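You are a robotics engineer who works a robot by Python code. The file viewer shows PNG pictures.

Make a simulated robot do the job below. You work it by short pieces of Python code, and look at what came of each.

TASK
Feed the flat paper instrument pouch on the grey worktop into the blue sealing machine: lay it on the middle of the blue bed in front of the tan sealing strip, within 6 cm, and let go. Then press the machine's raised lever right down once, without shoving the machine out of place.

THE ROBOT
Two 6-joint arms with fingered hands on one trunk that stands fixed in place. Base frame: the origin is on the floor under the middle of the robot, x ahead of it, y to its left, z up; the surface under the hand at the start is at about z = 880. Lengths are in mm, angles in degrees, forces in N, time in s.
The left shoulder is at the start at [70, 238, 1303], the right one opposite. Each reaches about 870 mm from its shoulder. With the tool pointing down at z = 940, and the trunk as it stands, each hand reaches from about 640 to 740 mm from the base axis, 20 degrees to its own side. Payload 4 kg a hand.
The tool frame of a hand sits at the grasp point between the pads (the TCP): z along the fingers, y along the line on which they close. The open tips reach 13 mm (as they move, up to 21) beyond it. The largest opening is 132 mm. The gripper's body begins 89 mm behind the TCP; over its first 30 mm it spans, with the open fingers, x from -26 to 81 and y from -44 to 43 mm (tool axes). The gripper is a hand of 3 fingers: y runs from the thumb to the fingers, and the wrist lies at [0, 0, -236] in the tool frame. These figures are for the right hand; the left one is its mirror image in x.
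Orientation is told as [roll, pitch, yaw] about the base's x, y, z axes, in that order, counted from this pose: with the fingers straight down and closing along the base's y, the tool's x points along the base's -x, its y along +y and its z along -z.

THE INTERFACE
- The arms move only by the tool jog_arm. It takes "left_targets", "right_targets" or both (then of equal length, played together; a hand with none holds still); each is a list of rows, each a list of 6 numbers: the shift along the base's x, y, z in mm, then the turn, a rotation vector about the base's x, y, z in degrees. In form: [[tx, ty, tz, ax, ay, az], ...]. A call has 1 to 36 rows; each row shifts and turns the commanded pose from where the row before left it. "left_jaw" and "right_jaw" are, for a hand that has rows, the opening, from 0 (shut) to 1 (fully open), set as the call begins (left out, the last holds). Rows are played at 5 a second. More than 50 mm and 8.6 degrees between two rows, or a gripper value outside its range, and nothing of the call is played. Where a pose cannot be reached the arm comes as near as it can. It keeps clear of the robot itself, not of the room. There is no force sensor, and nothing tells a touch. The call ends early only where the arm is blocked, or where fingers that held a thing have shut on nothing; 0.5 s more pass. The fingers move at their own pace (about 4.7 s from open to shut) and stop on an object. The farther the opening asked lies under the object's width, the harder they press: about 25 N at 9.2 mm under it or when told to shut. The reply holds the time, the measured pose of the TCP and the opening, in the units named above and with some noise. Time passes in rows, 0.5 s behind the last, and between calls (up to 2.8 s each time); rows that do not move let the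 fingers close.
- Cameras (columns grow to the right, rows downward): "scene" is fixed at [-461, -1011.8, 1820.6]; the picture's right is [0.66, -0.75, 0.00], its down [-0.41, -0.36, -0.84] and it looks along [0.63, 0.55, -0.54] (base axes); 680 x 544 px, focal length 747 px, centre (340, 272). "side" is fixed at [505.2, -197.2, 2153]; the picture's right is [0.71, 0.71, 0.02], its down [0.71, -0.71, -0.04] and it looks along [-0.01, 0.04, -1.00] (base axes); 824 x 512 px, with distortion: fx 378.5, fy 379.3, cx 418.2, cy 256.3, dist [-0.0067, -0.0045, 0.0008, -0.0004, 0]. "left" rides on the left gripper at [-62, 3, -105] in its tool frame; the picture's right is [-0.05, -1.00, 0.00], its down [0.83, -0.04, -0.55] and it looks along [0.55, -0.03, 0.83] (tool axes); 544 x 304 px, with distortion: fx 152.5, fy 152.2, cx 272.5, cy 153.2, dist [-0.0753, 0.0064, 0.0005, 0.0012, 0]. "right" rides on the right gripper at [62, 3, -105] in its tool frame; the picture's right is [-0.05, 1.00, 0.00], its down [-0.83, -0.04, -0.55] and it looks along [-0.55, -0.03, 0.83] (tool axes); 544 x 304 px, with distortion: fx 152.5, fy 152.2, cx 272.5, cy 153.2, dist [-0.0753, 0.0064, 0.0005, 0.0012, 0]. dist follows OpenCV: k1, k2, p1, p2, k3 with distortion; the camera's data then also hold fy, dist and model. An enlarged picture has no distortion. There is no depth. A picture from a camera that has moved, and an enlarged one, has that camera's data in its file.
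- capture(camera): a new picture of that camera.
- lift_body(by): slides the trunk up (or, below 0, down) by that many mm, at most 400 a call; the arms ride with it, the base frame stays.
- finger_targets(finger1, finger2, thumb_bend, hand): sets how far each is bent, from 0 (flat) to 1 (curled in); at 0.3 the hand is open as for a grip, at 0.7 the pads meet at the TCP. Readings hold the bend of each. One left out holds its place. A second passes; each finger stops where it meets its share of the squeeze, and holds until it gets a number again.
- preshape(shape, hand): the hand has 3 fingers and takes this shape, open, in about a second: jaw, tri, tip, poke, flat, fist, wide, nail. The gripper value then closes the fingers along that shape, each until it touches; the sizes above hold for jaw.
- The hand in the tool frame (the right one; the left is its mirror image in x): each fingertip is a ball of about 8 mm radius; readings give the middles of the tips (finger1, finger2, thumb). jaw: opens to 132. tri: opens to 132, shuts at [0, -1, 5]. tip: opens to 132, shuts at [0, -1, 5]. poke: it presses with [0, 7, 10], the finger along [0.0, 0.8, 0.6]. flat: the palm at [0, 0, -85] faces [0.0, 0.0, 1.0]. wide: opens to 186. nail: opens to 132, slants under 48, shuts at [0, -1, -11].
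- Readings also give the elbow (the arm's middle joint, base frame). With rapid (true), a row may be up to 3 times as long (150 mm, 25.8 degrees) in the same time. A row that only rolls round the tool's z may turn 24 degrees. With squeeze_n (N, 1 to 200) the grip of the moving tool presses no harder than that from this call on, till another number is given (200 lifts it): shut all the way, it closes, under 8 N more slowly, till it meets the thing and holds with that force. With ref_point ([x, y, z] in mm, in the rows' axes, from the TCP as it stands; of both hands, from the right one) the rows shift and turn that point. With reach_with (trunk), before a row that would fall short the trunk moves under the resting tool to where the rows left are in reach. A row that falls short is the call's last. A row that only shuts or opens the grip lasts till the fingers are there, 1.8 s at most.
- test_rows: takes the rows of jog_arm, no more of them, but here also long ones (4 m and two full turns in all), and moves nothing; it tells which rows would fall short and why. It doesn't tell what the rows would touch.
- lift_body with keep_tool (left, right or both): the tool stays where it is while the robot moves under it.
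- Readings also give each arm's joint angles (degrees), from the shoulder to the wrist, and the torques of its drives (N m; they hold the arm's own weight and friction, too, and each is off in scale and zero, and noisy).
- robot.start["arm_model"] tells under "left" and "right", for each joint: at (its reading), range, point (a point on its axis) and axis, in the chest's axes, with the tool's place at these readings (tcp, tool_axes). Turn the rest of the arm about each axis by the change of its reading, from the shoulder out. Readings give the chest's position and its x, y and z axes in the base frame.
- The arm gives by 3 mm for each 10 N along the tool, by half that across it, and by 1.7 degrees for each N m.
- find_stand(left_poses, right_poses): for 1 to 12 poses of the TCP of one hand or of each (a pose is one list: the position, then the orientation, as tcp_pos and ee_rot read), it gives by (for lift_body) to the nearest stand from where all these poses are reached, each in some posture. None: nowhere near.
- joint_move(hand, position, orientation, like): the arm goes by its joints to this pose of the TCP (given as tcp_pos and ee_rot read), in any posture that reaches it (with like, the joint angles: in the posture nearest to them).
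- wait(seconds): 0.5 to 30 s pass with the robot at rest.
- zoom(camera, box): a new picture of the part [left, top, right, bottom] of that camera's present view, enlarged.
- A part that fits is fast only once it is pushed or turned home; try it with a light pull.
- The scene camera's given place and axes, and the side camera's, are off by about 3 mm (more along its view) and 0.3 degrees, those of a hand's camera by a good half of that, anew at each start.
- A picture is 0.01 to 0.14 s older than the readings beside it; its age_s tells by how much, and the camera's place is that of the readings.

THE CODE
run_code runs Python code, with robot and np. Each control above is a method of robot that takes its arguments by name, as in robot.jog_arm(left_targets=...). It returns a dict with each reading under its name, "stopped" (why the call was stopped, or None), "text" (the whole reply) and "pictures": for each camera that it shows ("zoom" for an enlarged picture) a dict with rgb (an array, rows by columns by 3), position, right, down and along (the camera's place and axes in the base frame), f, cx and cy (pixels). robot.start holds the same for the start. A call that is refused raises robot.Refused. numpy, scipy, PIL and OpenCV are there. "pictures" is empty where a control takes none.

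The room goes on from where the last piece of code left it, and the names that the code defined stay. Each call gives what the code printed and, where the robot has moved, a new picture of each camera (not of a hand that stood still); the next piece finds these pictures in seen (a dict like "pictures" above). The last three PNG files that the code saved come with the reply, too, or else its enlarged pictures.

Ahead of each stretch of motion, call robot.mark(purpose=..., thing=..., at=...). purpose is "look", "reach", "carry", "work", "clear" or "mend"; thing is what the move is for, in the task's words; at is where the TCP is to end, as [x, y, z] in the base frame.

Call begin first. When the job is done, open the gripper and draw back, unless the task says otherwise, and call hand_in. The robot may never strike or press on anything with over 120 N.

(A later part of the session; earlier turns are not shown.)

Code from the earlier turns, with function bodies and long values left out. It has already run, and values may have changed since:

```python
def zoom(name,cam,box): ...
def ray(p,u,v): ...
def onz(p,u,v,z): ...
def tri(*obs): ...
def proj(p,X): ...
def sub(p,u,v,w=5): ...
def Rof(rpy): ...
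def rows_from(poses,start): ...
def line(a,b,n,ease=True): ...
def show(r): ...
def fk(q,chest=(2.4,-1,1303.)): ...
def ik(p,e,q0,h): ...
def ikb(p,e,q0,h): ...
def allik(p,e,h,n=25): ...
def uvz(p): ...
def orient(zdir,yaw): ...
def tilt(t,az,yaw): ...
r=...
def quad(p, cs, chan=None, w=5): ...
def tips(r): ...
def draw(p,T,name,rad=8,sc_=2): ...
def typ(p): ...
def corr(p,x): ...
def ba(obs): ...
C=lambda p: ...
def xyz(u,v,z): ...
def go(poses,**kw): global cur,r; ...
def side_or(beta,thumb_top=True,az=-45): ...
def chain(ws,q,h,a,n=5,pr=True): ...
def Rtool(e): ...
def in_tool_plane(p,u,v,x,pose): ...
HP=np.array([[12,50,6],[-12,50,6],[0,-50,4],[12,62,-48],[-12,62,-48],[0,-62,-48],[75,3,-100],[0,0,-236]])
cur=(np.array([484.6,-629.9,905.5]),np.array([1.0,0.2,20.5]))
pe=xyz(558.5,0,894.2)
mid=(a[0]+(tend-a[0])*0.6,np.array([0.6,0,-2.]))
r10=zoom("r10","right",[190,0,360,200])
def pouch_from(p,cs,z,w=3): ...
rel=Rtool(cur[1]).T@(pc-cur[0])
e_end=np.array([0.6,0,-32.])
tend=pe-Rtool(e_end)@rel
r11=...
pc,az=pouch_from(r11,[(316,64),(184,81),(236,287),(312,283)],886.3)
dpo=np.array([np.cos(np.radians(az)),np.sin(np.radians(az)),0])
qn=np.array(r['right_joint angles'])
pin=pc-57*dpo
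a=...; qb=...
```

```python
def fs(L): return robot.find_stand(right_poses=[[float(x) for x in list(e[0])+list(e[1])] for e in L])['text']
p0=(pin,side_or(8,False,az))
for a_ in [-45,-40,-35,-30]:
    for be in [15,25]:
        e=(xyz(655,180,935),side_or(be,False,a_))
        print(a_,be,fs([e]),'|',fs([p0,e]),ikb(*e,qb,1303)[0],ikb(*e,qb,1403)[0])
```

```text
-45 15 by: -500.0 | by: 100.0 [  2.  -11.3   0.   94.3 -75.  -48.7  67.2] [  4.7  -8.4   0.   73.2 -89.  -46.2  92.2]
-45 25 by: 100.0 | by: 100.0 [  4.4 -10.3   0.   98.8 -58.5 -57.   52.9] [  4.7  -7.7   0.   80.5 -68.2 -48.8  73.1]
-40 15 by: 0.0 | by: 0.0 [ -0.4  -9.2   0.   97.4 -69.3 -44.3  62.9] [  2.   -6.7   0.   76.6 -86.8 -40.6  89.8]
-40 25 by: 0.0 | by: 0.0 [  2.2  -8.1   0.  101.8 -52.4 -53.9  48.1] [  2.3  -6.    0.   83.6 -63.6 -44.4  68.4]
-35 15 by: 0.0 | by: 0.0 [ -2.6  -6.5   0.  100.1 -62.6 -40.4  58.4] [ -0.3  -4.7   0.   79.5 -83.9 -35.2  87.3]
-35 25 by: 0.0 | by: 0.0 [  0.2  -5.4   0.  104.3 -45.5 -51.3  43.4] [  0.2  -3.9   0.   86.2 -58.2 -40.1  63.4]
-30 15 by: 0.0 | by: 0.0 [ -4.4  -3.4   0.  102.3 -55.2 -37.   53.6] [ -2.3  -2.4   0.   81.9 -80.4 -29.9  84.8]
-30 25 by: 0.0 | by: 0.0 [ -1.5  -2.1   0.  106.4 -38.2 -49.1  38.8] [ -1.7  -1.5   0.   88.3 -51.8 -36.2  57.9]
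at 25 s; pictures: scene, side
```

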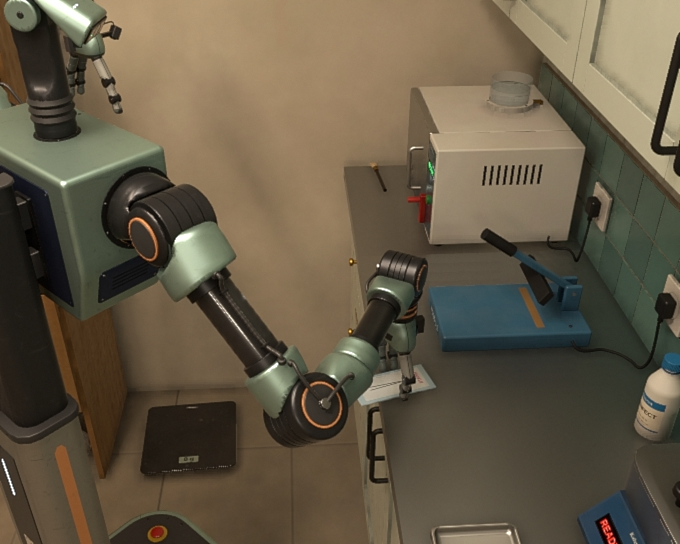

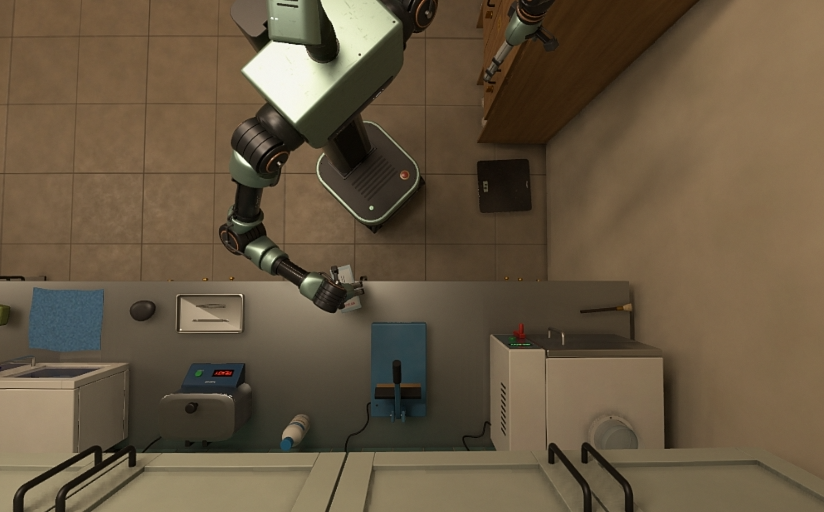

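```python
robot.mark(purpose="clear",thing="paper instrument pouch",at=[404,-398,1003])
go([cur,cur,(cur[0]+[0,0,3],cur[1]),(cur[0]+[0,0,9],cur[1])],right_jaw=75/132)
r=robot.lift_body(by=100);show(r)
cur=(cur[0]+[0,0,100],cur[1])
r12=zoom("r12","right",[215,40,330,170])
```

```text
stopped None
time 26.2
right_tcp_pos [403.8, -398.7, 904.0]
right_ee_rot [0.4, -0.1, -31.9]
right_opening 75.5
right_bend [0.47, 0.47, 0.47]
right_fingertips [[12.4, 44.8, 5.1], [-11.9, 45.4, 5.0], [0.2, -47.6, 4.5]]
right_joint angles [-0.4, 45.5, 0.0, 112.5, -132.2, 104.8, 138.4]
right_joint torques [6.44, 8.08, -0.64, 3.22, -0.03, -0.03, -0.06]
right_elbow [96.2, -466.1, 1073.9]
chest position [2.9, -1.8, 1302.4]
cmd (array([ 404.2, -398.3,  903.2]), array([  0.6,   0. , -32. ]))
tips [[ 417.  -354.1  899.2]
 [ 437.9 -366.4  899.3]
 [ 378.5 -439.   899.2]]
stopped None
time 27.9
right_tcp_pos [404.0, -398.2, 1003.4]
right_ee_rot [0.5, 0.0, -31.9]
right_opening 75.5
right_bend [0.47, 0.47, 0.47]
right_fingertips [[12.4, 44.8, 5.1], [-11.9, 45.4, 5.0], [0.2, -47.6, 4.5]]
right_joint angles [-0.4, 45.4, 0.0, 112.5, -132.2, 104.8, 138.4]
right_joint torques [5.57, 9.22, -0.4, 3.08, 0.04, -0.22, -0.02]
right_elbow [97.2, -465.3, 1175.8]
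chest position [1.5, -0.5, 1401.7]
r12 {'position': array([ 352. , -364. , 1108.9]), 'right': array([0.6, 0.8, 0. ]), 'down': array([ 0.7, -0.5,  0.6]), 'along': array([ 0.5, -0.3, -0.8]), 'f': 341.0, 'cx': 272.4, 'cy': 268.9, 'age_s': 0.112, 'rgb': (307, 544, 3)}
at 28 s; pictures: scene, right, left, side, r12.png
```

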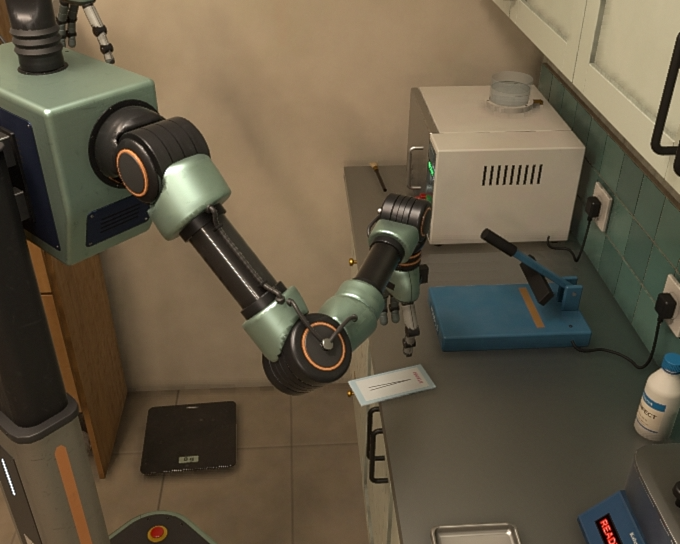

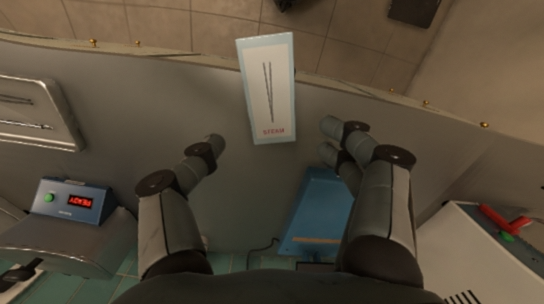

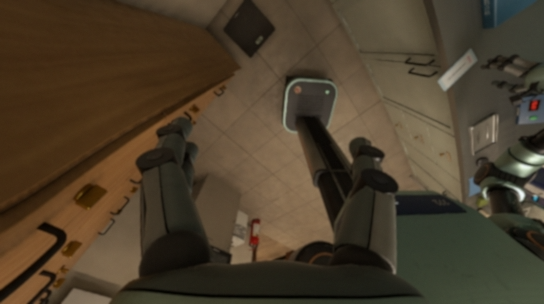

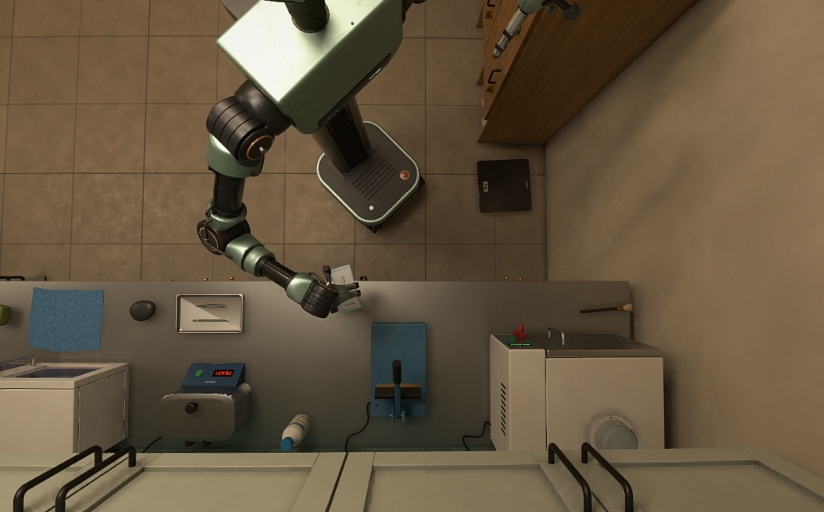

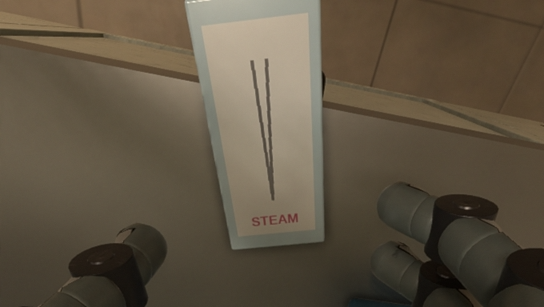

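```python
pc,az=pouch_from(r12,[(308,13),(202,25),(237,236),(316,230)],886.3)
dpo=np.array([np.cos(np.radians(az)),np.sin(np.radians(az)),0]);npo=np.cross([0,0,1],dpo)
pin=pc-58*dpo;pin[2]=884
H_=1402.;ch=np.array([2.4,-1,H_]);qa=np.array(r['right_joint angles'])
a=(pin-58*dpo+[0,0,20],side_or(16,False,az))
qb,err=ikb(*a,[-45,0,0,105,-115,-30,125],H_);print(a,qb,err)
def dist_room(x):
    w=uvz(x);d1=np.hypot(max(0,534-w[0]),max(0,w[2]-880))
    l=x-pc;d2=np.linalg.norm([max(0,abs(l@dpo)-75),max(0,abs(l@npo)-35),max(0,abs(l[2]+3)-3)])
    return d1,d2
D=[]
for s in np.linspace(0,1,41):
    p,R,pp=fk(qa*(1-s)+qb*s,ch);D.append(np.min([dist_room(p+R@x) for x in HP],0))
D=np.array(D);print(D.min(0),D.argmin(0))
if D.min()>28:
    robot.mark(purpose="reach",thing="paper instrument pouch",at=[float(x) for x in pin])
    r=robot.joint_move(hand="right",position=[float(x) for x in a[0]],orientation=[float(x) for x in a[1]],like=[float(x) for x in qb]);show(r)
    cur=a
    r13=zoom("r13","right",[150,40,400,260])
    c18=zoom("scene18","scene",[270,330,450,470])
```

```text
centre [ 397.7 -397.3  886.3] [562.2   0.3 886.3] az -29.2 [56.7, 126.8, 56.9, 127.0]
(array([ 296.5, -340.7,  904. ]), array([  74. ,    0. , -119.2])) [ -48.5   -1.9    0.   105.1 -118.3  -31.1  129.1] 5.560687626860736e-13
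[31.8 35.6] [10 37]
stopped None
time 32.9
right_tcp_pos [297.8, -339.9, 904.0]
right_ee_rot [74.1, 0.3, -119.2]
right_opening 75.6
right_bend [0.47, 0.47, 0.47]
right_fingertips [[12.4, 44.8, 5.1], [-11.9, 45.4, 5.0], [0.2, -47.6, 4.5]]
right_joint angles [-48.2, -1.6, 0.0, 104.9, -118.1, -31.2, 129.3]
right_joint torques [-4.55, 0.41, -0.46, 4.22, -0.29, -0.72, 0.0]
right_elbow [-150.4, -229.0, 1169.0]
chest position [0.6, 0.3, 1402.7]
r13 {'position': array([ 239.7, -237.9,  935.5]), 'right': array([ 0.2, -0.2,  1. ]), 'down': array([-0.9, -0.5,  0.1]), 'along': array([ 0.4, -0.9, -0.3]), 'f': 191.9, 'cx': 268.9, 'cy': 158.8, 'age_s': 0.096, 'rgb': (307, 544, 3)}
scene18 {'position': array([ -461. , -1011.8,  1820.6]), 'right': array([ 0.7, -0.8,  0. ]), 'down': array([-0.4, -0.4, -0.8]), 'along': array([ 0.6,  0.6, -0.5]), 'f': 2823.2, 'cx': 264.4, 'cy': -211.6, 'age_s': 0.121, 'rgb': (544, 680, 3)}
at 33 s; pictures: scene, right, side, r13.png, scene18.png
```

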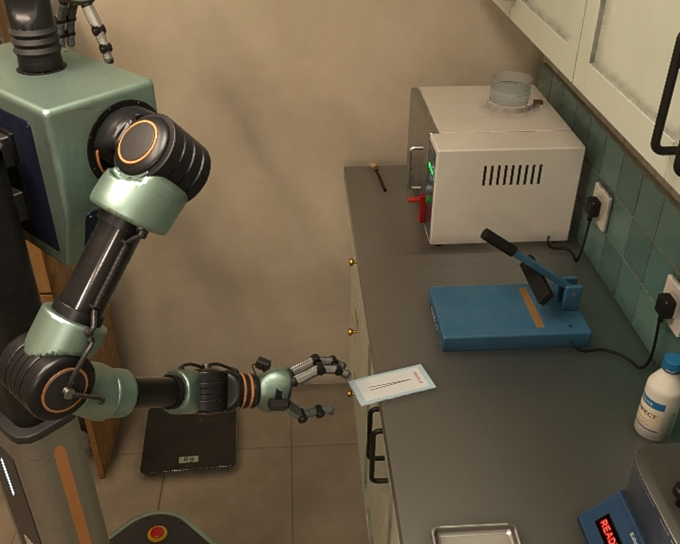

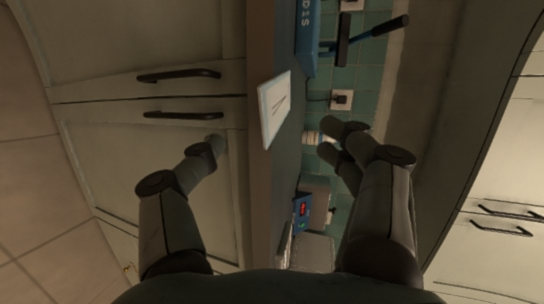

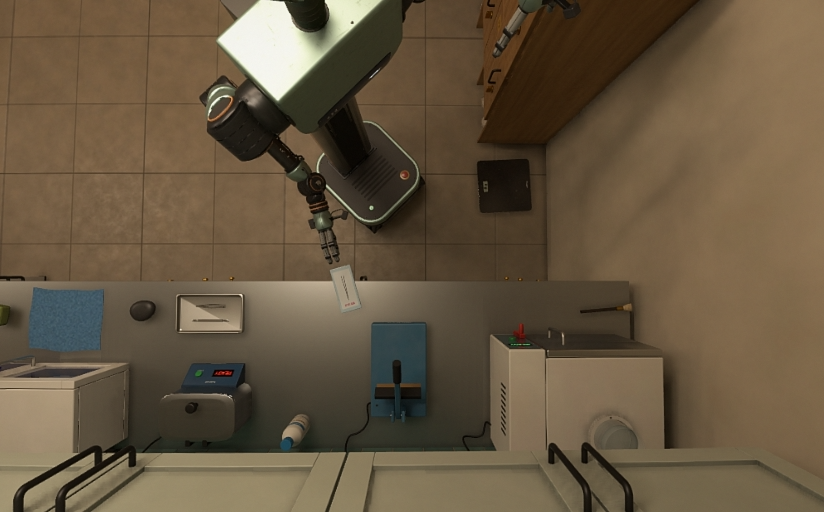

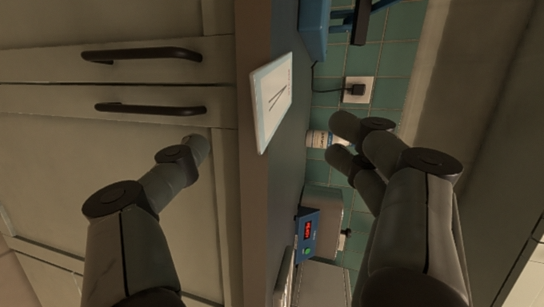

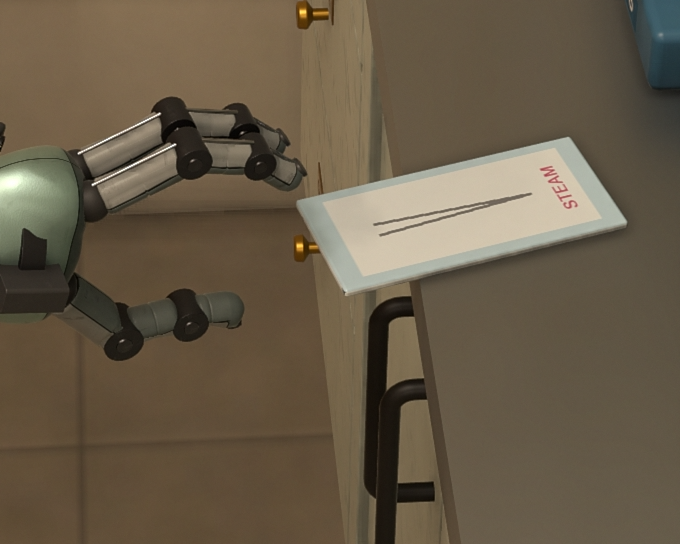

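```python
for a_,b_ in [((253,73),(298,200)),((262,153),(345,291)),((292,52),(569,137)),((291,103),(627,222))]:
    x,e=tri((C(r13),*a_),(C(c18),*b_));print(x,uvz(x),e,(x-pc)@dpo,(x-pc)@npo)
pin[2]=885
pp_=(pin.copy(),side_or(10,False,az))
L=line(cur,pp_,9)
for i,(p,e) in enumerate(L):
    t=min(1,(i+1)/6);t=t*t*(3-2*t);p[2]=cur[0][2]+(pin[2]-cur[0][2])*t
w=[(pin+[0,0,30],pp_[1]),(xyz(530,20,965),side_or(10,False,-31)),(xyz(600,130,975),side_or(10,False,-37)),(xyz(655,178,955),side_or(12,False,-44)),(xyz(655,178,930),side_or(20,False,-44)),(xyz(620,178,930),side_or(25,False,-42))]
t=robot.test_rows(right_targets=rows_from(L+w,cur));print(t['text'])
robot.mark(purpose="reach",thing="paper instrument pouch",at=[float(x) for x in pin])
go(L,right_jaw=26/132)
r14=zoom("r14","right",[200,70,350,210])
c19=zoom("scene19","scene",[300,340,450,460])
```

```text
[ 348.6 -329.5  884.6] [479.5  13.6 884.6] [1.6, 1.6] -75.95052878500073 35.293204574732
[ 315.  -388.2  885.3] [497.3 -51.7 885.3] [0.3, 0.3] -76.59327889705722 -32.38180989793072
[ 477.1 -402.5  885.8] [621.9  52.7 885.8] [1.2, 1.2] 71.77473467339512 34.258961703065935
[ 443.8 -461.8  885.4] [640.4 -12.7 885.4] [1.3, 1.3] 71.72913904907017 -33.72477011376608
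right hand would fall short: row 15 (row 15: the arm would meet the robot's body; short by 6.0 mm and 1.0 degrees; the last pose is in reach with the trunk moved by 50.0 mm; with reach_with the robot looks for a place from which the rows are in reach)
right fingertips at the last pose, as now bent (base frame): [[590.0, -320.0, 969.0], [574.0, -337.0, 969.0], [552.0, -302.0, 886.0]]
stopped None
time 34.9
right_tcp_pos [347.7, -369.7, 885.3]
right_ee_rot [79.8, 0.0, -119.3]
right_opening 27.3
right_bend [0.62, 0.62, 0.62]
right_fingertips [[12.1, 20.8, 5.4], [-13.1, 21.8, 4.8], [-0.6, -21.8, 3.4]]
right_joint angles [-37.3, 3.2, 0.0, 93.0, -121.9, -36.1, 136.6]
right_joint torques [-3.11, 1.11, -0.48, 3.94, -0.33, -0.67, -0.07]
right_elbow [-100.8, -257.3, 1130.9]
chest position [1.0, -0.0, 1402.7]
cmd (array([ 347.1, -369. ,  885. ]), array([  80. ,    0. , -119.2]))
tips [[ 361.5 -363.6  904.8]
 [ 348.8 -385.3  905.9]
 [ 347.  -370.   863.2]]
r14 {'position': array([ 285.5, -267.3,  906.5]), 'right': array([ 0.1, -0.1,  1. ]), 'down': array([-0.9, -0.5,  0.1]), 'along': array([ 0.4, -0.9, -0.2]), 'f': 321.7, 'cx': 266.7, 'cy': 183.6, 'age_s': 0.1, 'rgb': (307, 544, 3)}
scene19 {'position': array([ -461. , -1011.8,  1820.6]), 'right': array([ 0.7, -0.8,  0. ]), 'down': array([-0.4, -0.4, -0.8]), 'along': array([ 0.6,  0.6, -0.5]), 'f': 3387.8, 'cx': 181.3, 'cy': -308.3, 'age_s': 0.091, 'rgb': (544, 680, 3)}
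at 35 s; pictures: scene, right, side, r14.png, scene19.png
```

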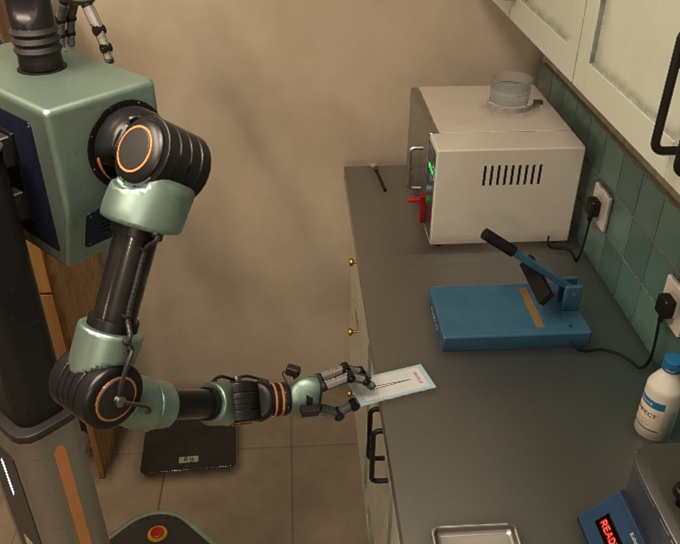

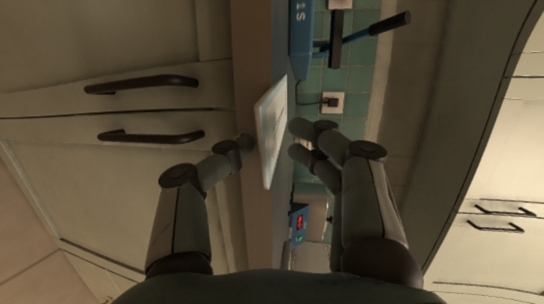

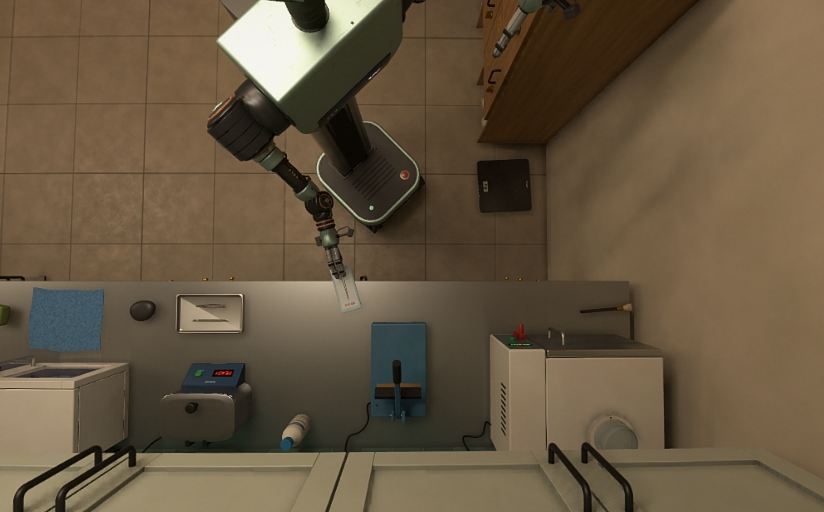

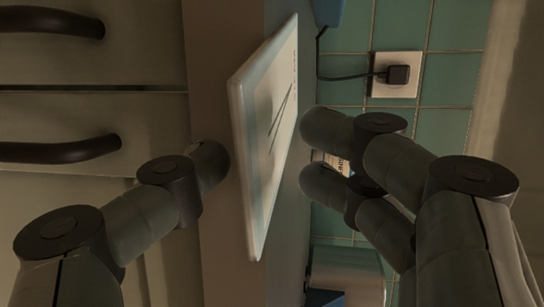

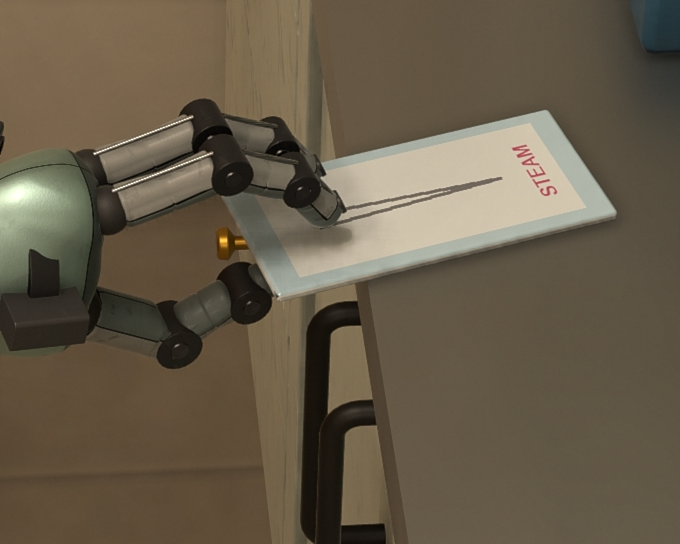

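```python
go([cur],right_jaw=0.0,squeeze_n=12)
r15=zoom("r15","right",[200,70,350,210])
if 1.0<r['right_opening']<9:
    robot.mark(purpose="carry",thing="paper instrument pouch",at=[float(x) for x in xyz(655,178,932)])
    go([(cur[0]+[0,0,h],cur[1]) for h in (3,9,17,26,34)])
r16=zoom("r16","right",[200,70,350,210])
c20=zoom("scene20","scene",[300,330,450,450])
```

```text
stopped None
time 36.6
right_tcp_pos [347.3, -369.4, 885.2]
right_ee_rot [79.8, 0.0, -119.3]
right_opening 3.8
right_bend [0.7, 0.7, 0.69]
right_fingertips [[11.5, 8.3, 4.6], [-11.9, 8.3, 4.3], [-0.2, -9.6, 2.5]]
right_joint angles [-37.3, 3.2, 0.0, 93.0, -121.9, -36.1, 136.6]
right_joint torques [-2.56, 1.0, -0.45, 4.3, -0.45, -0.77, 0.01]
right_elbow [-100.8, -257.3, 1130.9]
chest position [0.9, 0.1, 1402.7]
cmd (array([ 347.1, -369. ,  885. ]), array([  80. ,    0. , -119.2]))
tips [[ 358.2 -362.3  892.6]
 [ 346.4 -382.6  892.6]
 [ 347.9 -369.9  875.3]]
r15 {'position': array([ 285.2, -267. ,  906.4]), 'right': array([ 0.1, -0.1,  1. ]), 'down': array([-0.9, -0.5,  0.1]), 'along': array([ 0.4, -0.9, -0.2]), 'f': 321.7, 'cx': 266.7, 'cy': 183.6, 'age_s': 0.117, 'rgb': (307, 544, 3)}
stopped None
time 38.0
right_tcp_pos [346.7, -368.5, 918.2]
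right_ee_rot [80.1, -0.2, -119.2]
right_opening 3.6
right_bend [0.7, 0.7, 0.69]
right_fingertips [[11.5, 8.3, 4.6], [-12.0, 9.2, 5.3], [-0.5, -9.6, 2.9]]
right_joint angles [-40.8, 3.6, 0.0, 101.5, -115.3, -34.1, 128.7]
right_joint torques [-2.47, 0.82, -0.35, 4.41, -0.48, -0.8, 0.05]
right_elbow [-117.2, -257.6, 1140.7]
chest position [0.8, -0.0, 1402.7]
cmd (array([ 347.1, -369. ,  919. ]), array([  80. ,    0. , -119.2]))
tips [[ 357.5 -361.3  925.5]
 [ 346.8 -382.3  926.4]
 [ 347.5 -369.6  908.2]]
r16 {'position': array([ 285.6, -266. ,  939.8]), 'right': array([ 0.1, -0.1,  1. ]), 'down': array([-0.9, -0.5,  0.1]), 'along': array([ 0.4, -0.9, -0.2]), 'f': 321.7, 'cx': 266.7, 'cy': 183.6, 'age_s': 0.117, 'rgb': (307, 544, 3)}
scene20 {'position': array([ -461. , -1011.8,  1820.6]), 'right': array([ 0.7, -0.8,  0. ]), 'down': array([-0.4, -0.4, -0.8]), 'along': array([ 0.6,  0.6, -0.5]), 'f': 3387.8, 'cx': 181.3, 'cy': -262.9, 'age_s': 0.109, 'rgb': (544, 680, 3)}
at 38 s; pictures: scene, right, side, r15.png, r16.png, scene20.png
```

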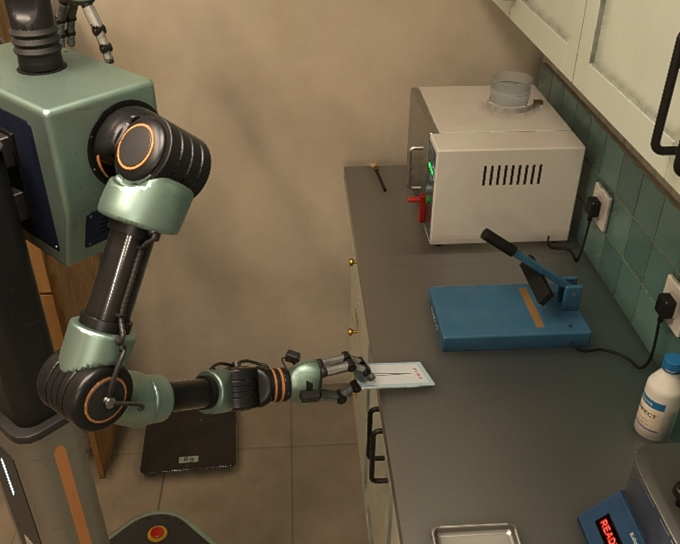

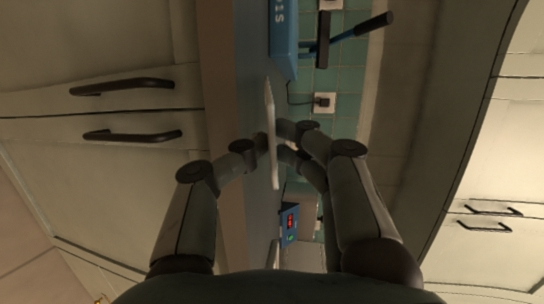

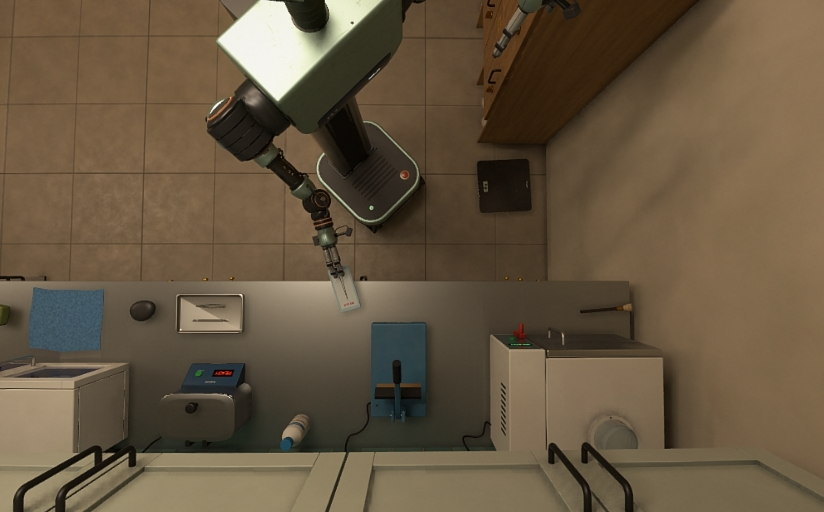

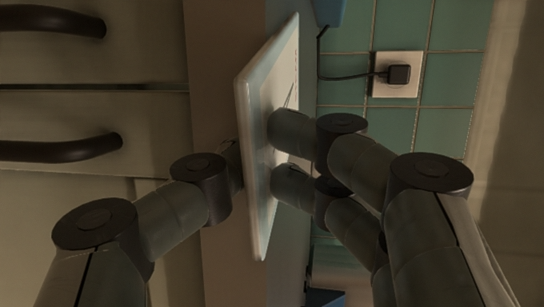

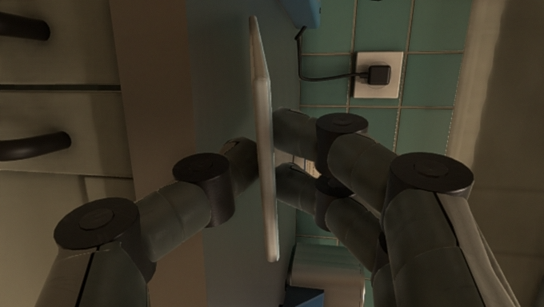

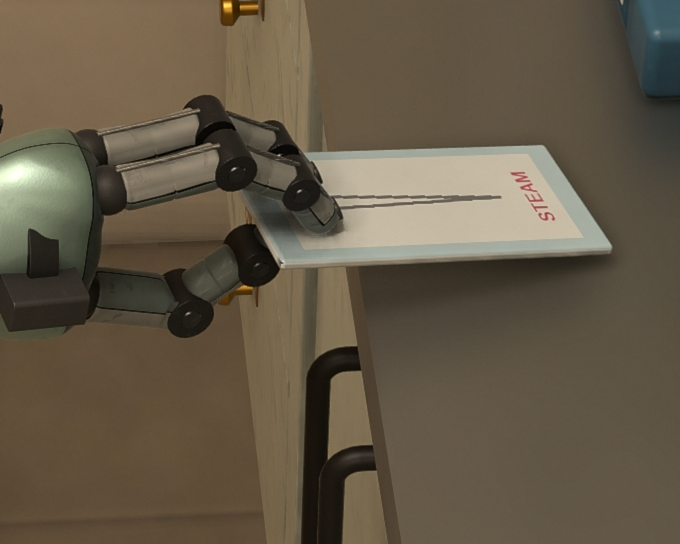

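```python
robot.mark(purpose="carry",thing="paper instrument pouch",at=[float(x) for x in xyz(655,178,932)])
b=(xyz(545,25,980),side_or(0,False,-31))
L=line(cur,b,9)
for i,(p,e) in enumerate(L):
    s=(p[2]-cur[0][2])/(b[0][2]-cur[0][2]);p[:2]=cur[0][:2]+(b[0][:2]-cur[0][:2])*s**1.8
t=robot.test_rows(right_targets=rows_from(L,cur));print(t['text'])
if t['text'].startswith('every'): go(L)
r17=zoom("r17","right",[200,70,350,210])
c21=zoom("scene21","scene",[320,270,480,400])
s5=zoom("side5","side",[310,255,440,350])
```

```text
every row is in reach
right fingertips at the last pose, as now bent (base frame): [[414.0, -360.0, 988.0], [401.0, -381.0, 989.0], [406.0, -369.0, 971.0]]
stopped None
time 40.4
right_tcp_pos [404.7, -366.9, 978.9]
right_ee_rot [90.2, -0.2, -121.1]
right_opening 2.7
right_bend [0.7, 0.7, 0.69]
right_fingertips [[11.5, 8.3, 4.6], [-12.0, 9.2, 5.3], [-0.5, -9.6, 2.9]]
right_joint angles [-33.8, 1.6, 0.0, 103.0, -118.8, -37.2, 125.9]
right_joint torques [-1.76, 0.26, -0.67, 5.29, -0.46, -0.59, -0.02]
right_elbow [-84.9, -246.8, 1119.7]
chest position [1.1, 0.1, 1402.7]
cmd (array([ 403.1, -367.7,  980. ]), array([  90.,    0., -121.]))
tips [[ 414.6 -359.4  987.2]
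 [ 403.  -379.9  988.2]
 [ 406.9 -368.9  969.3]]
r17 {'position': array([ 344.6, -261. ,  983.9]), 'right': array([-0., -0.,  1.]), 'down': array([-0.9, -0.4, -0. ]), 'along': array([ 0.4, -0.9, -0. ]), 'f': 321.7, 'cx': 266.7, 'cy': 183.6, 'age_s': 0.118, 'rgb': (307, 544, 3)}
scene21 {'position': array([ -461. , -1011.8,  1820.6]), 'right': array([ 0.7, -0.8,  0. ]), 'down': array([-0.4, -0.4, -0.8]), 'along': array([ 0.6,  0.6, -0.5]), 'f': 3127.2, 'cx': 88.9, 'cy': 8.4, 'age_s': 0.109, 'rgb': (544, 680, 3)}
side5 {'position': array([ 505.2, -197.2, 2153. ]), 'right': array([0.7, 0.7, 0. ]), 'down': array([ 0.7, -0.7, -0. ]), 'along': array([-0.,  0., -1.]), 'f': 2039.2, 'cx': 644.7, 'cy': 7.1, 'age_s': 0.093, 'rgb': (511, 824, 3)}
at 40 s; pictures: scene, right, side, r17.png, scene21.png, side5.png
```

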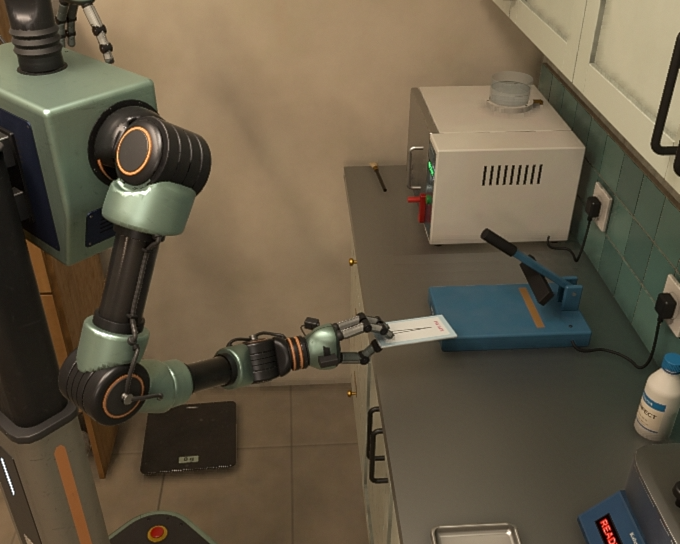

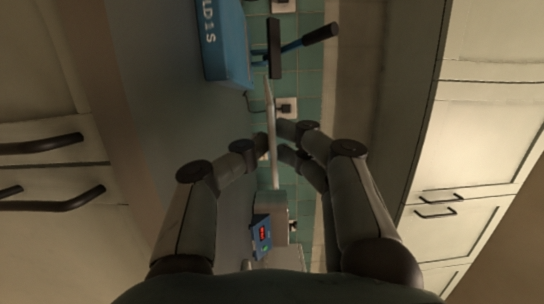

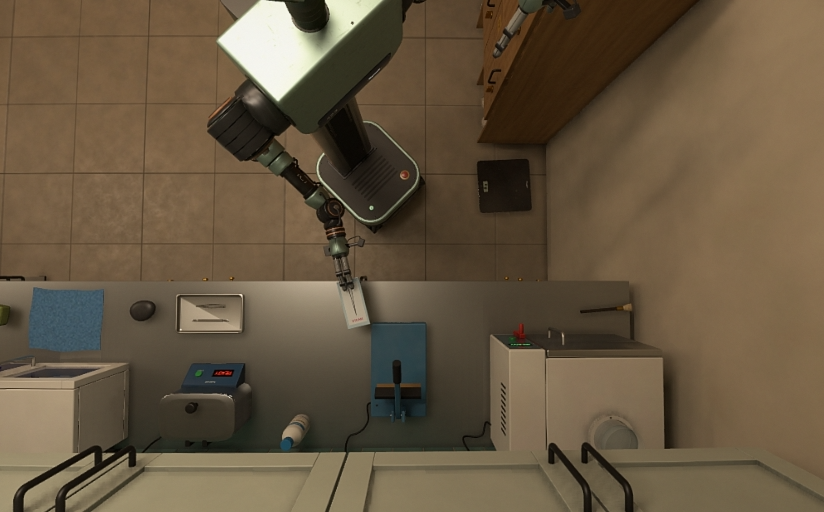

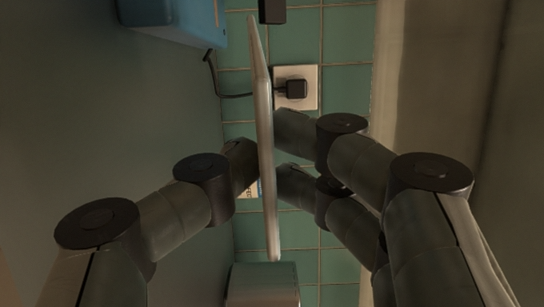

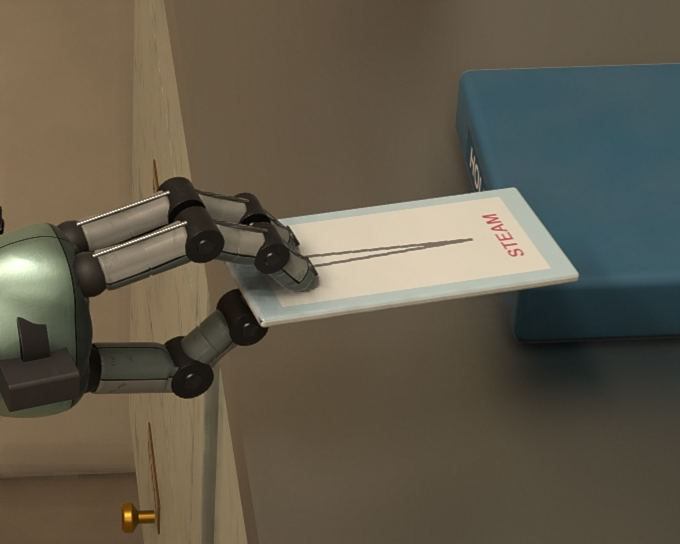

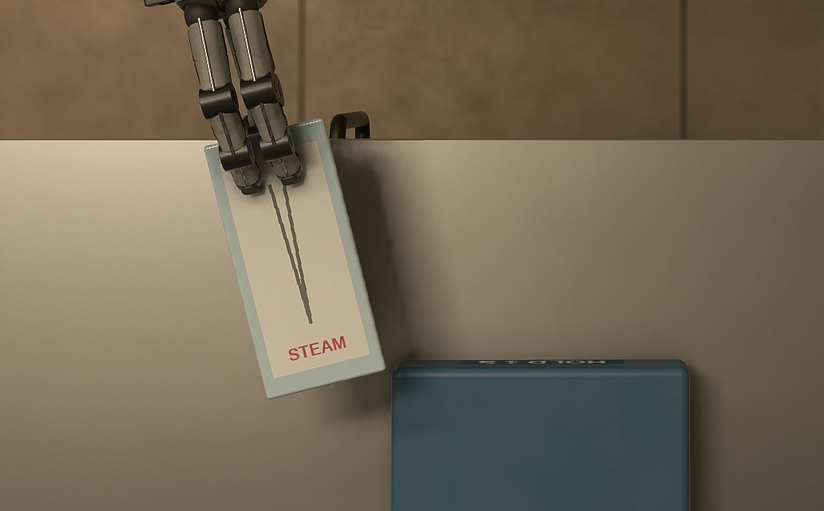

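```python
Xs=[]
for a_,b_ in [((205,146),(262,321)),((267,399),(579,277)),((385,369),(514,187))]:
    x,e=tri((C(s5),*a_),(C(c21),*b_));Xs.append(x);print(uvz(x),e,Rtool(cur[1]).T@(x-cur[0]))
cen=(Xs[0]+Xs[2])/2;d=Xs[1]-Xs[0];print('centre in tool',Rtool(cur[1]).T@(cen-cur[0]),np.degrees(np.arctan2(d[1],d[0])))
print('bed front bottom',uvz(onz(C(s5),420,360,883)),uvz(onz(C(s5),670,360,883)))
print('bed sides',uvz(onz(C(s5),391,450,900)),uvz(onz(C(s5),690,450,920)))
print('scene front-left bottom',uvz(onz(C(c21),516,338,883)),'front-right',uvz(onz(C(c21),456,128,883)))
def spline(keys,n):
    from scipy.interpolate import PchipInterpolator
    K=np.array(keys,float);dd=np.linalg.norm(np.diff(K,axis=0)*[1,1,1,3,3],axis=1);s=np.r_[0,np.cumsum(dd)];s/=s[-1]
    f=PchipInterpolator(s,K);out=[]
    for i in range(1,n+1):
        t=i/n;k=f(t*t*(3-2*t));out.append((xyz(*k[:3]),side_or(k[3],False,k[4])))
    return out
L=spline([(545,25,980,0,-31),(612,120,978,0,-37),(656,180,958,6,-45)],12)
L2=spline([(656,180,958,6,-45),(655,180,930,20,-45)],6)
L3=spline([(655,180,930,20,-45),(624,178,931,24,-41),(622,179,942,34,-41),(630,180,942,50,-43),(697,180,942,58,-45)],16)
print(robot.test_rows(right_targets=rows_from(L+L2+L3,cur))['text'])
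print([round(ikb(p,e,[0,-5,0,80,-80,-45,90],H_)[0][1],1) for p,e in L+L2+L3])
```

```text
[535.   -9.1 984.4] [0.0, 0.0] [-30.7   4.4 -17.9]
[679.9  25.4 974.7] [0.2, 0.2] [-32.2  -5.3 130.9]
[663.   92.8 975.1] [0.1, 0.1] [ 37.2  -4.9 130.9]
centre in tool [ 3.3 -0.3 56.5] -31.611602184865145
bed front bottom [670.6 104.6 883. ] [671.2 259.4 883. ]
bed sides [722.8  88.6 900. ] [720.1 270.1 920. ]
scene front-left bottom [671.9  96.5 883. ] front-right [671.7 269.6 883. ]
every row is in reach
right fingertips at the last pose, as now bent (base frame): [[635.0, -364.0, 942.0], [619.0, -381.0, 942.0], [616.0, -361.0, 935.0]]
[np.float64(1.3), np.float64(0.7), np.float64(-0.4), np.float64(-1.6), np.float64(-3.0), np.float64(-4.4), np.float64(-5.6), np.float64(-6.7), np.float64(-7.6), np.float64(-8.2), np.float64(-8.5), np.float64(-8.6), np.float64(-8.7), np.float64(-8.6), np.float64(-8.6), np.float64(-8.4), np.float64(-8.2), np.float64(-8.1), np.float64(-8.2), np.float64(-8.7), np.float64(-9.4), np.float64(-9.9), np.float64(-10.0), np.float64(-9.7), np.float64(-8.6), np.float64(-6.7), np.float64(-4.6), np.float64(-2.8), np.float64(-0.7), np.float64(1.4), np.float64(3.2), np.float64(4.4), np.float64(5.1), np.float64(5.3)]
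at 40 s; pictures: scene, side
```

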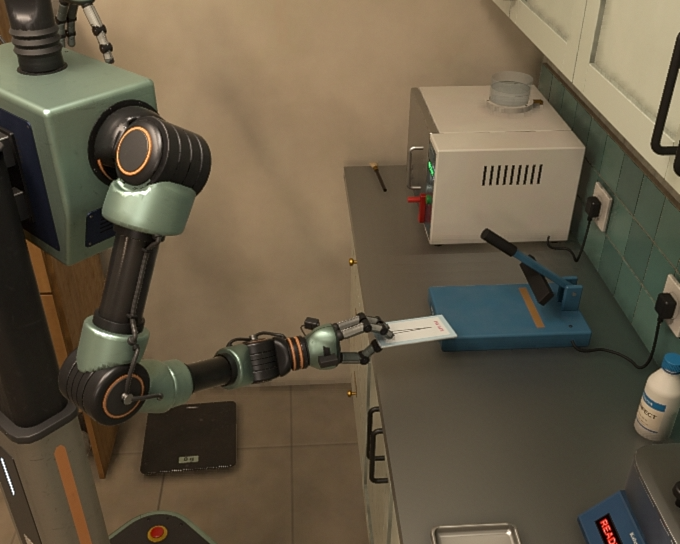

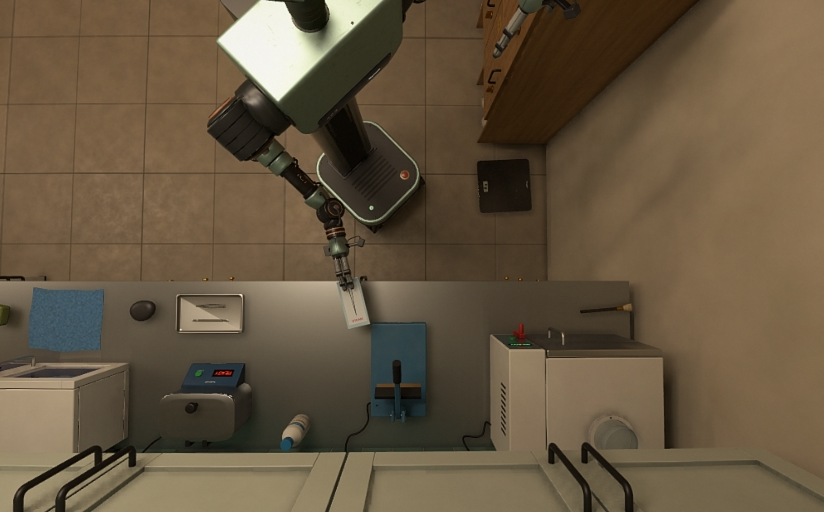

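```python
robot.mark(purpose="carry",thing="paper instrument pouch",at=[float(x) for x in xyz(654,177,931)])
L=spline([(545,25,980,0,-31),(612,120,978,0,-37),(651,172,964,4,-43.7),(656,177,950,8,-44.4),(654.5,177,938,15,-44.4),(654,177,931,19,-44.4)],22)
t=robot.test_rows(right_targets=rows_from(L,cur));print(t['text'])
if t['text'].startswith('every'): go(L)
r18=zoom("r18","right",[190,50,350,210])
c22=zoom("scene22","scene",[350,260,520,380])
s6=zoom("side6","side",[350,290,450,400])
```

```text
every row is in reach
right fingertips at the last pose, as now bent (base frame): [[601.0, -334.0, 937.0], [585.0, -351.0, 938.0], [588.0, -337.0, 922.0]]
stopped None
time 45.8
right_tcp_pos [590.3, -336.8, 930.3]
right_ee_rot [71.1, 0.0, -134.3]
right_opening 1.8
right_bend [0.7, 0.7, 0.7]
right_fingertips [[11.5, 8.3, 4.6], [-11.7, 8.1, 3.9], [-0.2, -9.9, 4.4]]
right_joint angles [3.6, -7.7, 0.0, 77.2, -80.2, -45.7, 84.2]
right_joint torques [6.94, -2.1, -0.45, 5.25, -0.49, -0.03, -0.04]
right_elbow [117.6, -196.7, 1088.7]
chest position [3.1, 1.2, 1401.9]
cmd (array([ 587.6, -337.3,  931. ]), array([  71. ,    0. , -134.4]))
tips [[ 603.4 -333.5  936.7]
 [ 586.6 -349.6  936.7]
 [ 590.8 -337.6  919.5]]
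r18 {'position': array([ 559.2, -225.7,  968.1]), 'right': array([ 0.2, -0.3,  0.9]), 'down': array([-1. , -0.2,  0.1]), 'along': array([ 0.2, -0.9, -0.3]), 'f': 277.0, 'cx': 277.5, 'cy': 200.1, 'age_s': 0.119, 'rgb': (307, 544, 3)}
scene22 {'position': array([ -461. , -1011.8,  1820.6]), 'right': array([ 0.7, -0.8,  0. ]), 'down': array([-0.4, -0.4, -0.8]), 'along': array([ 0.6,  0.6, -0.5]), 'f': 2989.3, 'cx': -40.0, 'cy': 80.0, 'age_s': 0.11, 'rgb': (544, 680, 3)}
side6 {'position': array([ 505.2, -197.2, 2153. ]), 'right': array([0.7, 0.7, 0. ]), 'down': array([ 0.7, -0.7, -0. ]), 'along': array([-0.,  0., -1.]), 'f': 1761.1, 'cx': 496.5, 'cy': -156.5, 'age_s': 0.094, 'rgb': (511, 824, 3)}
at 46 s; pictures: scene, right, side, r18.png, scene22.png, side6.png
```

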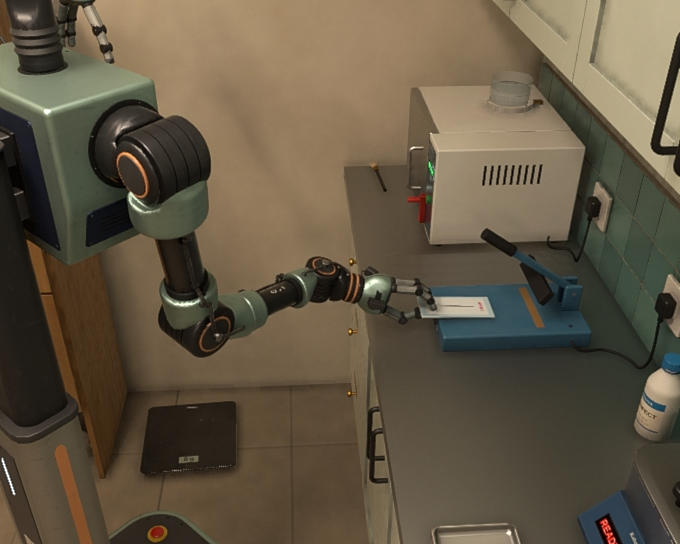

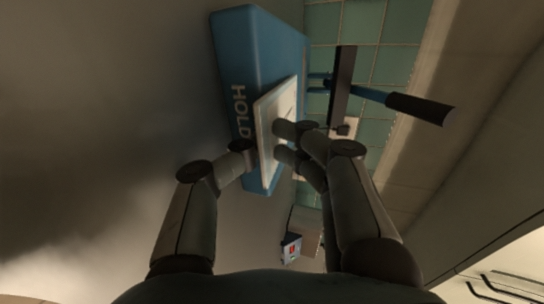

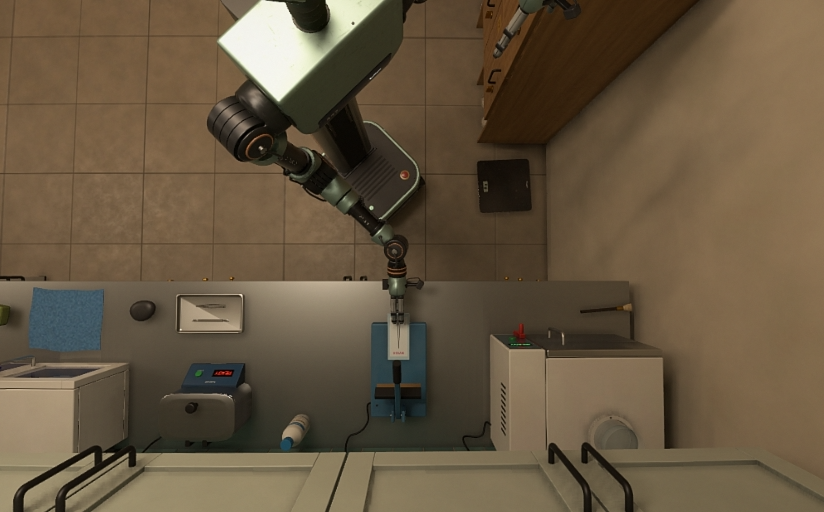

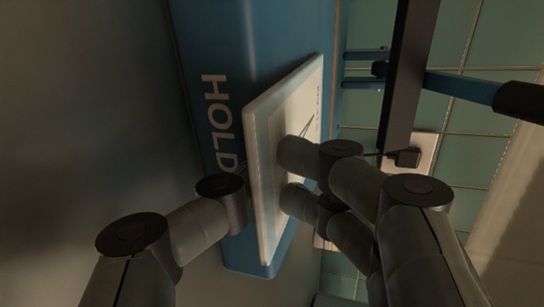

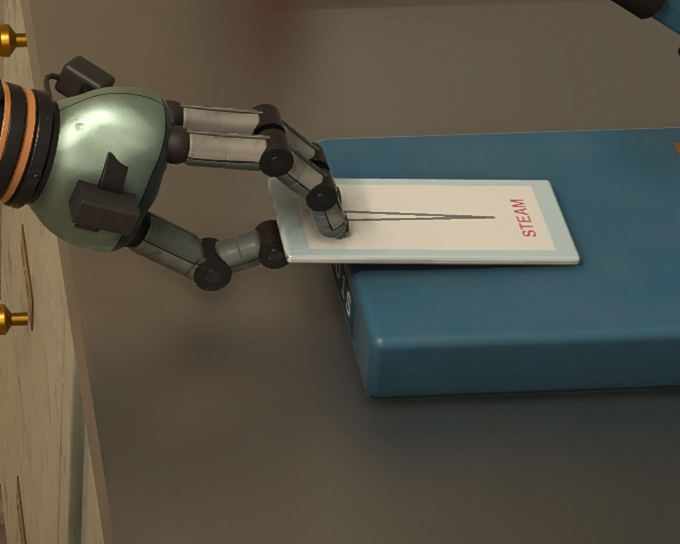

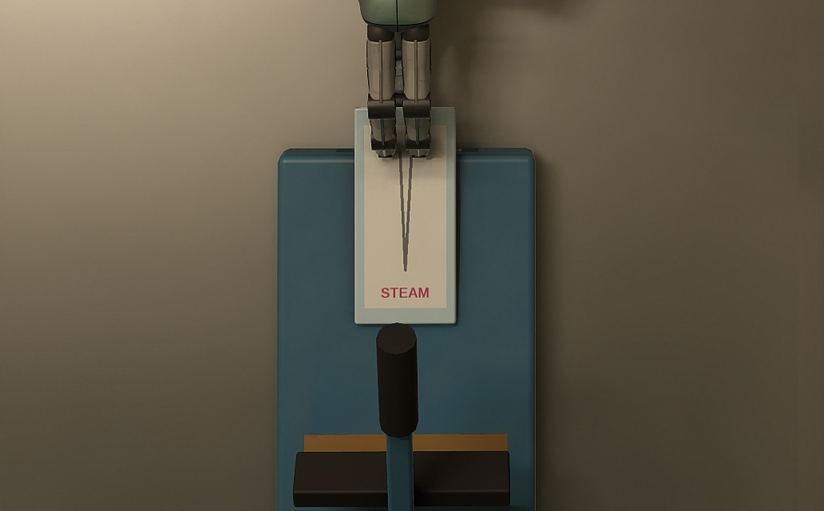

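```python
for a_,b_ in [((355,108),(286,260)),((355,324),(580,261)),((456,323),(550,179))]:
    x,e=tri((C(s6),*a_),(C(c22),*b_));print(uvz(x),e)
robot.mark(purpose="clear",thing="paper instrument pouch",at=[float(x) for x in xyz(625,176,930)])
L=[(xyz(654,177,z),side_or(19,False,-44.4)) for z in (930.7,930.3,929.9,929.6,929.5)]+spline([(654,177,929.5,19,-44.4),(625,176,930,21,-41.5)],5)
t=robot.test_rows(right_targets=rows_from(L,cur));print(t['text'])
if t['text'].startswith('every'): go(L,right_jaw=24/132)
r19=zoom("r19","right",[190,50,350,210])
c23=zoom("scene23","scene",[380,270,520,360])
s7=zoom("side7","side",[360,295,440,375])
```

```text
[635.8 145.2 932. ] [0.7, 0.7]
[785.6 145.  925.1] [0.2, 0.2]
[785.6 214.6 926.9] [0.5, 0.5]
every row is in reach
right fingertips at the last pose, as now bent (base frame): [[580.0, -313.0, 936.0], [563.0, -331.0, 936.0], [567.0, -318.0, 919.0]]
stopped None
time 49.0
right_tcp_pos [565.8, -317.4, 930.9]
right_ee_rot [69.1, -0.1, -131.5]
right_opening 25.1
right_bend [0.63, 0.63, 0.62]
right_fingertips [[12.1, 20.4, 5.4], [-11.9, 20.9, 5.1], [0.1, -20.8, 3.7]]
right_joint angles [-1.7, -9.8, 0.0, 84.1, -77.1, -43.2, 78.2]
right_joint torques [6.2, -2.27, -0.16, 5.44, -0.67, 0.15, 0.0]
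right_elbow [93.8, -180.0, 1083.3]
chest position [3.0, 1.3, 1401.9]
cmd (array([ 566.4, -317.5,  930. ]), array([  69. ,    0. , -131.5]))
tips [[ 583.1 -316.5  948. ]
 [ 567.1 -334.4  948.6]
 [ 562.9 -314.7  910.1]]
r19 {'position': array([ 533.6, -208.1,  971. ]), 'right': array([ 0.2, -0.3,  0.9]), 'down': array([-0.9, -0.3,  0.2]), 'along': array([ 0.2, -0.9, -0.3]), 'f': 277.0, 'cx': 277.5, 'cy': 200.1, 'age_s': 0.119, 'rgb': (307, 544, 3)}
scene23 {'position': array([ -461. , -1011.8,  1820.6]), 'right': array([ 0.7, -0.8,  0. ]), 'down': array([-0.4, -0.4, -0.8]), 'along': array([ 0.6,  0.6, -0.5]), 'f': 3629.8, 'cx': -194.3, 'cy': 63.1, 'age_s': 0.111, 'rgb': (544, 680, 3)}
side7 {'position': array([ 505.2, -197.2, 2153. ]), 'right': array([0.7, 0.7, 0. ]), 'down': array([ 0.7, -0.7, -0. ]), 'along': array([-0.,  0., -1.]), 'f': 2421.6, 'cx': 528.2, 'cy': -247.1, 'age_s': 0.094, 'rgb': (511, 824, 3)}
at 49 s; pictures: scene, right, side, r19.png, scene23.png, side7.png
```

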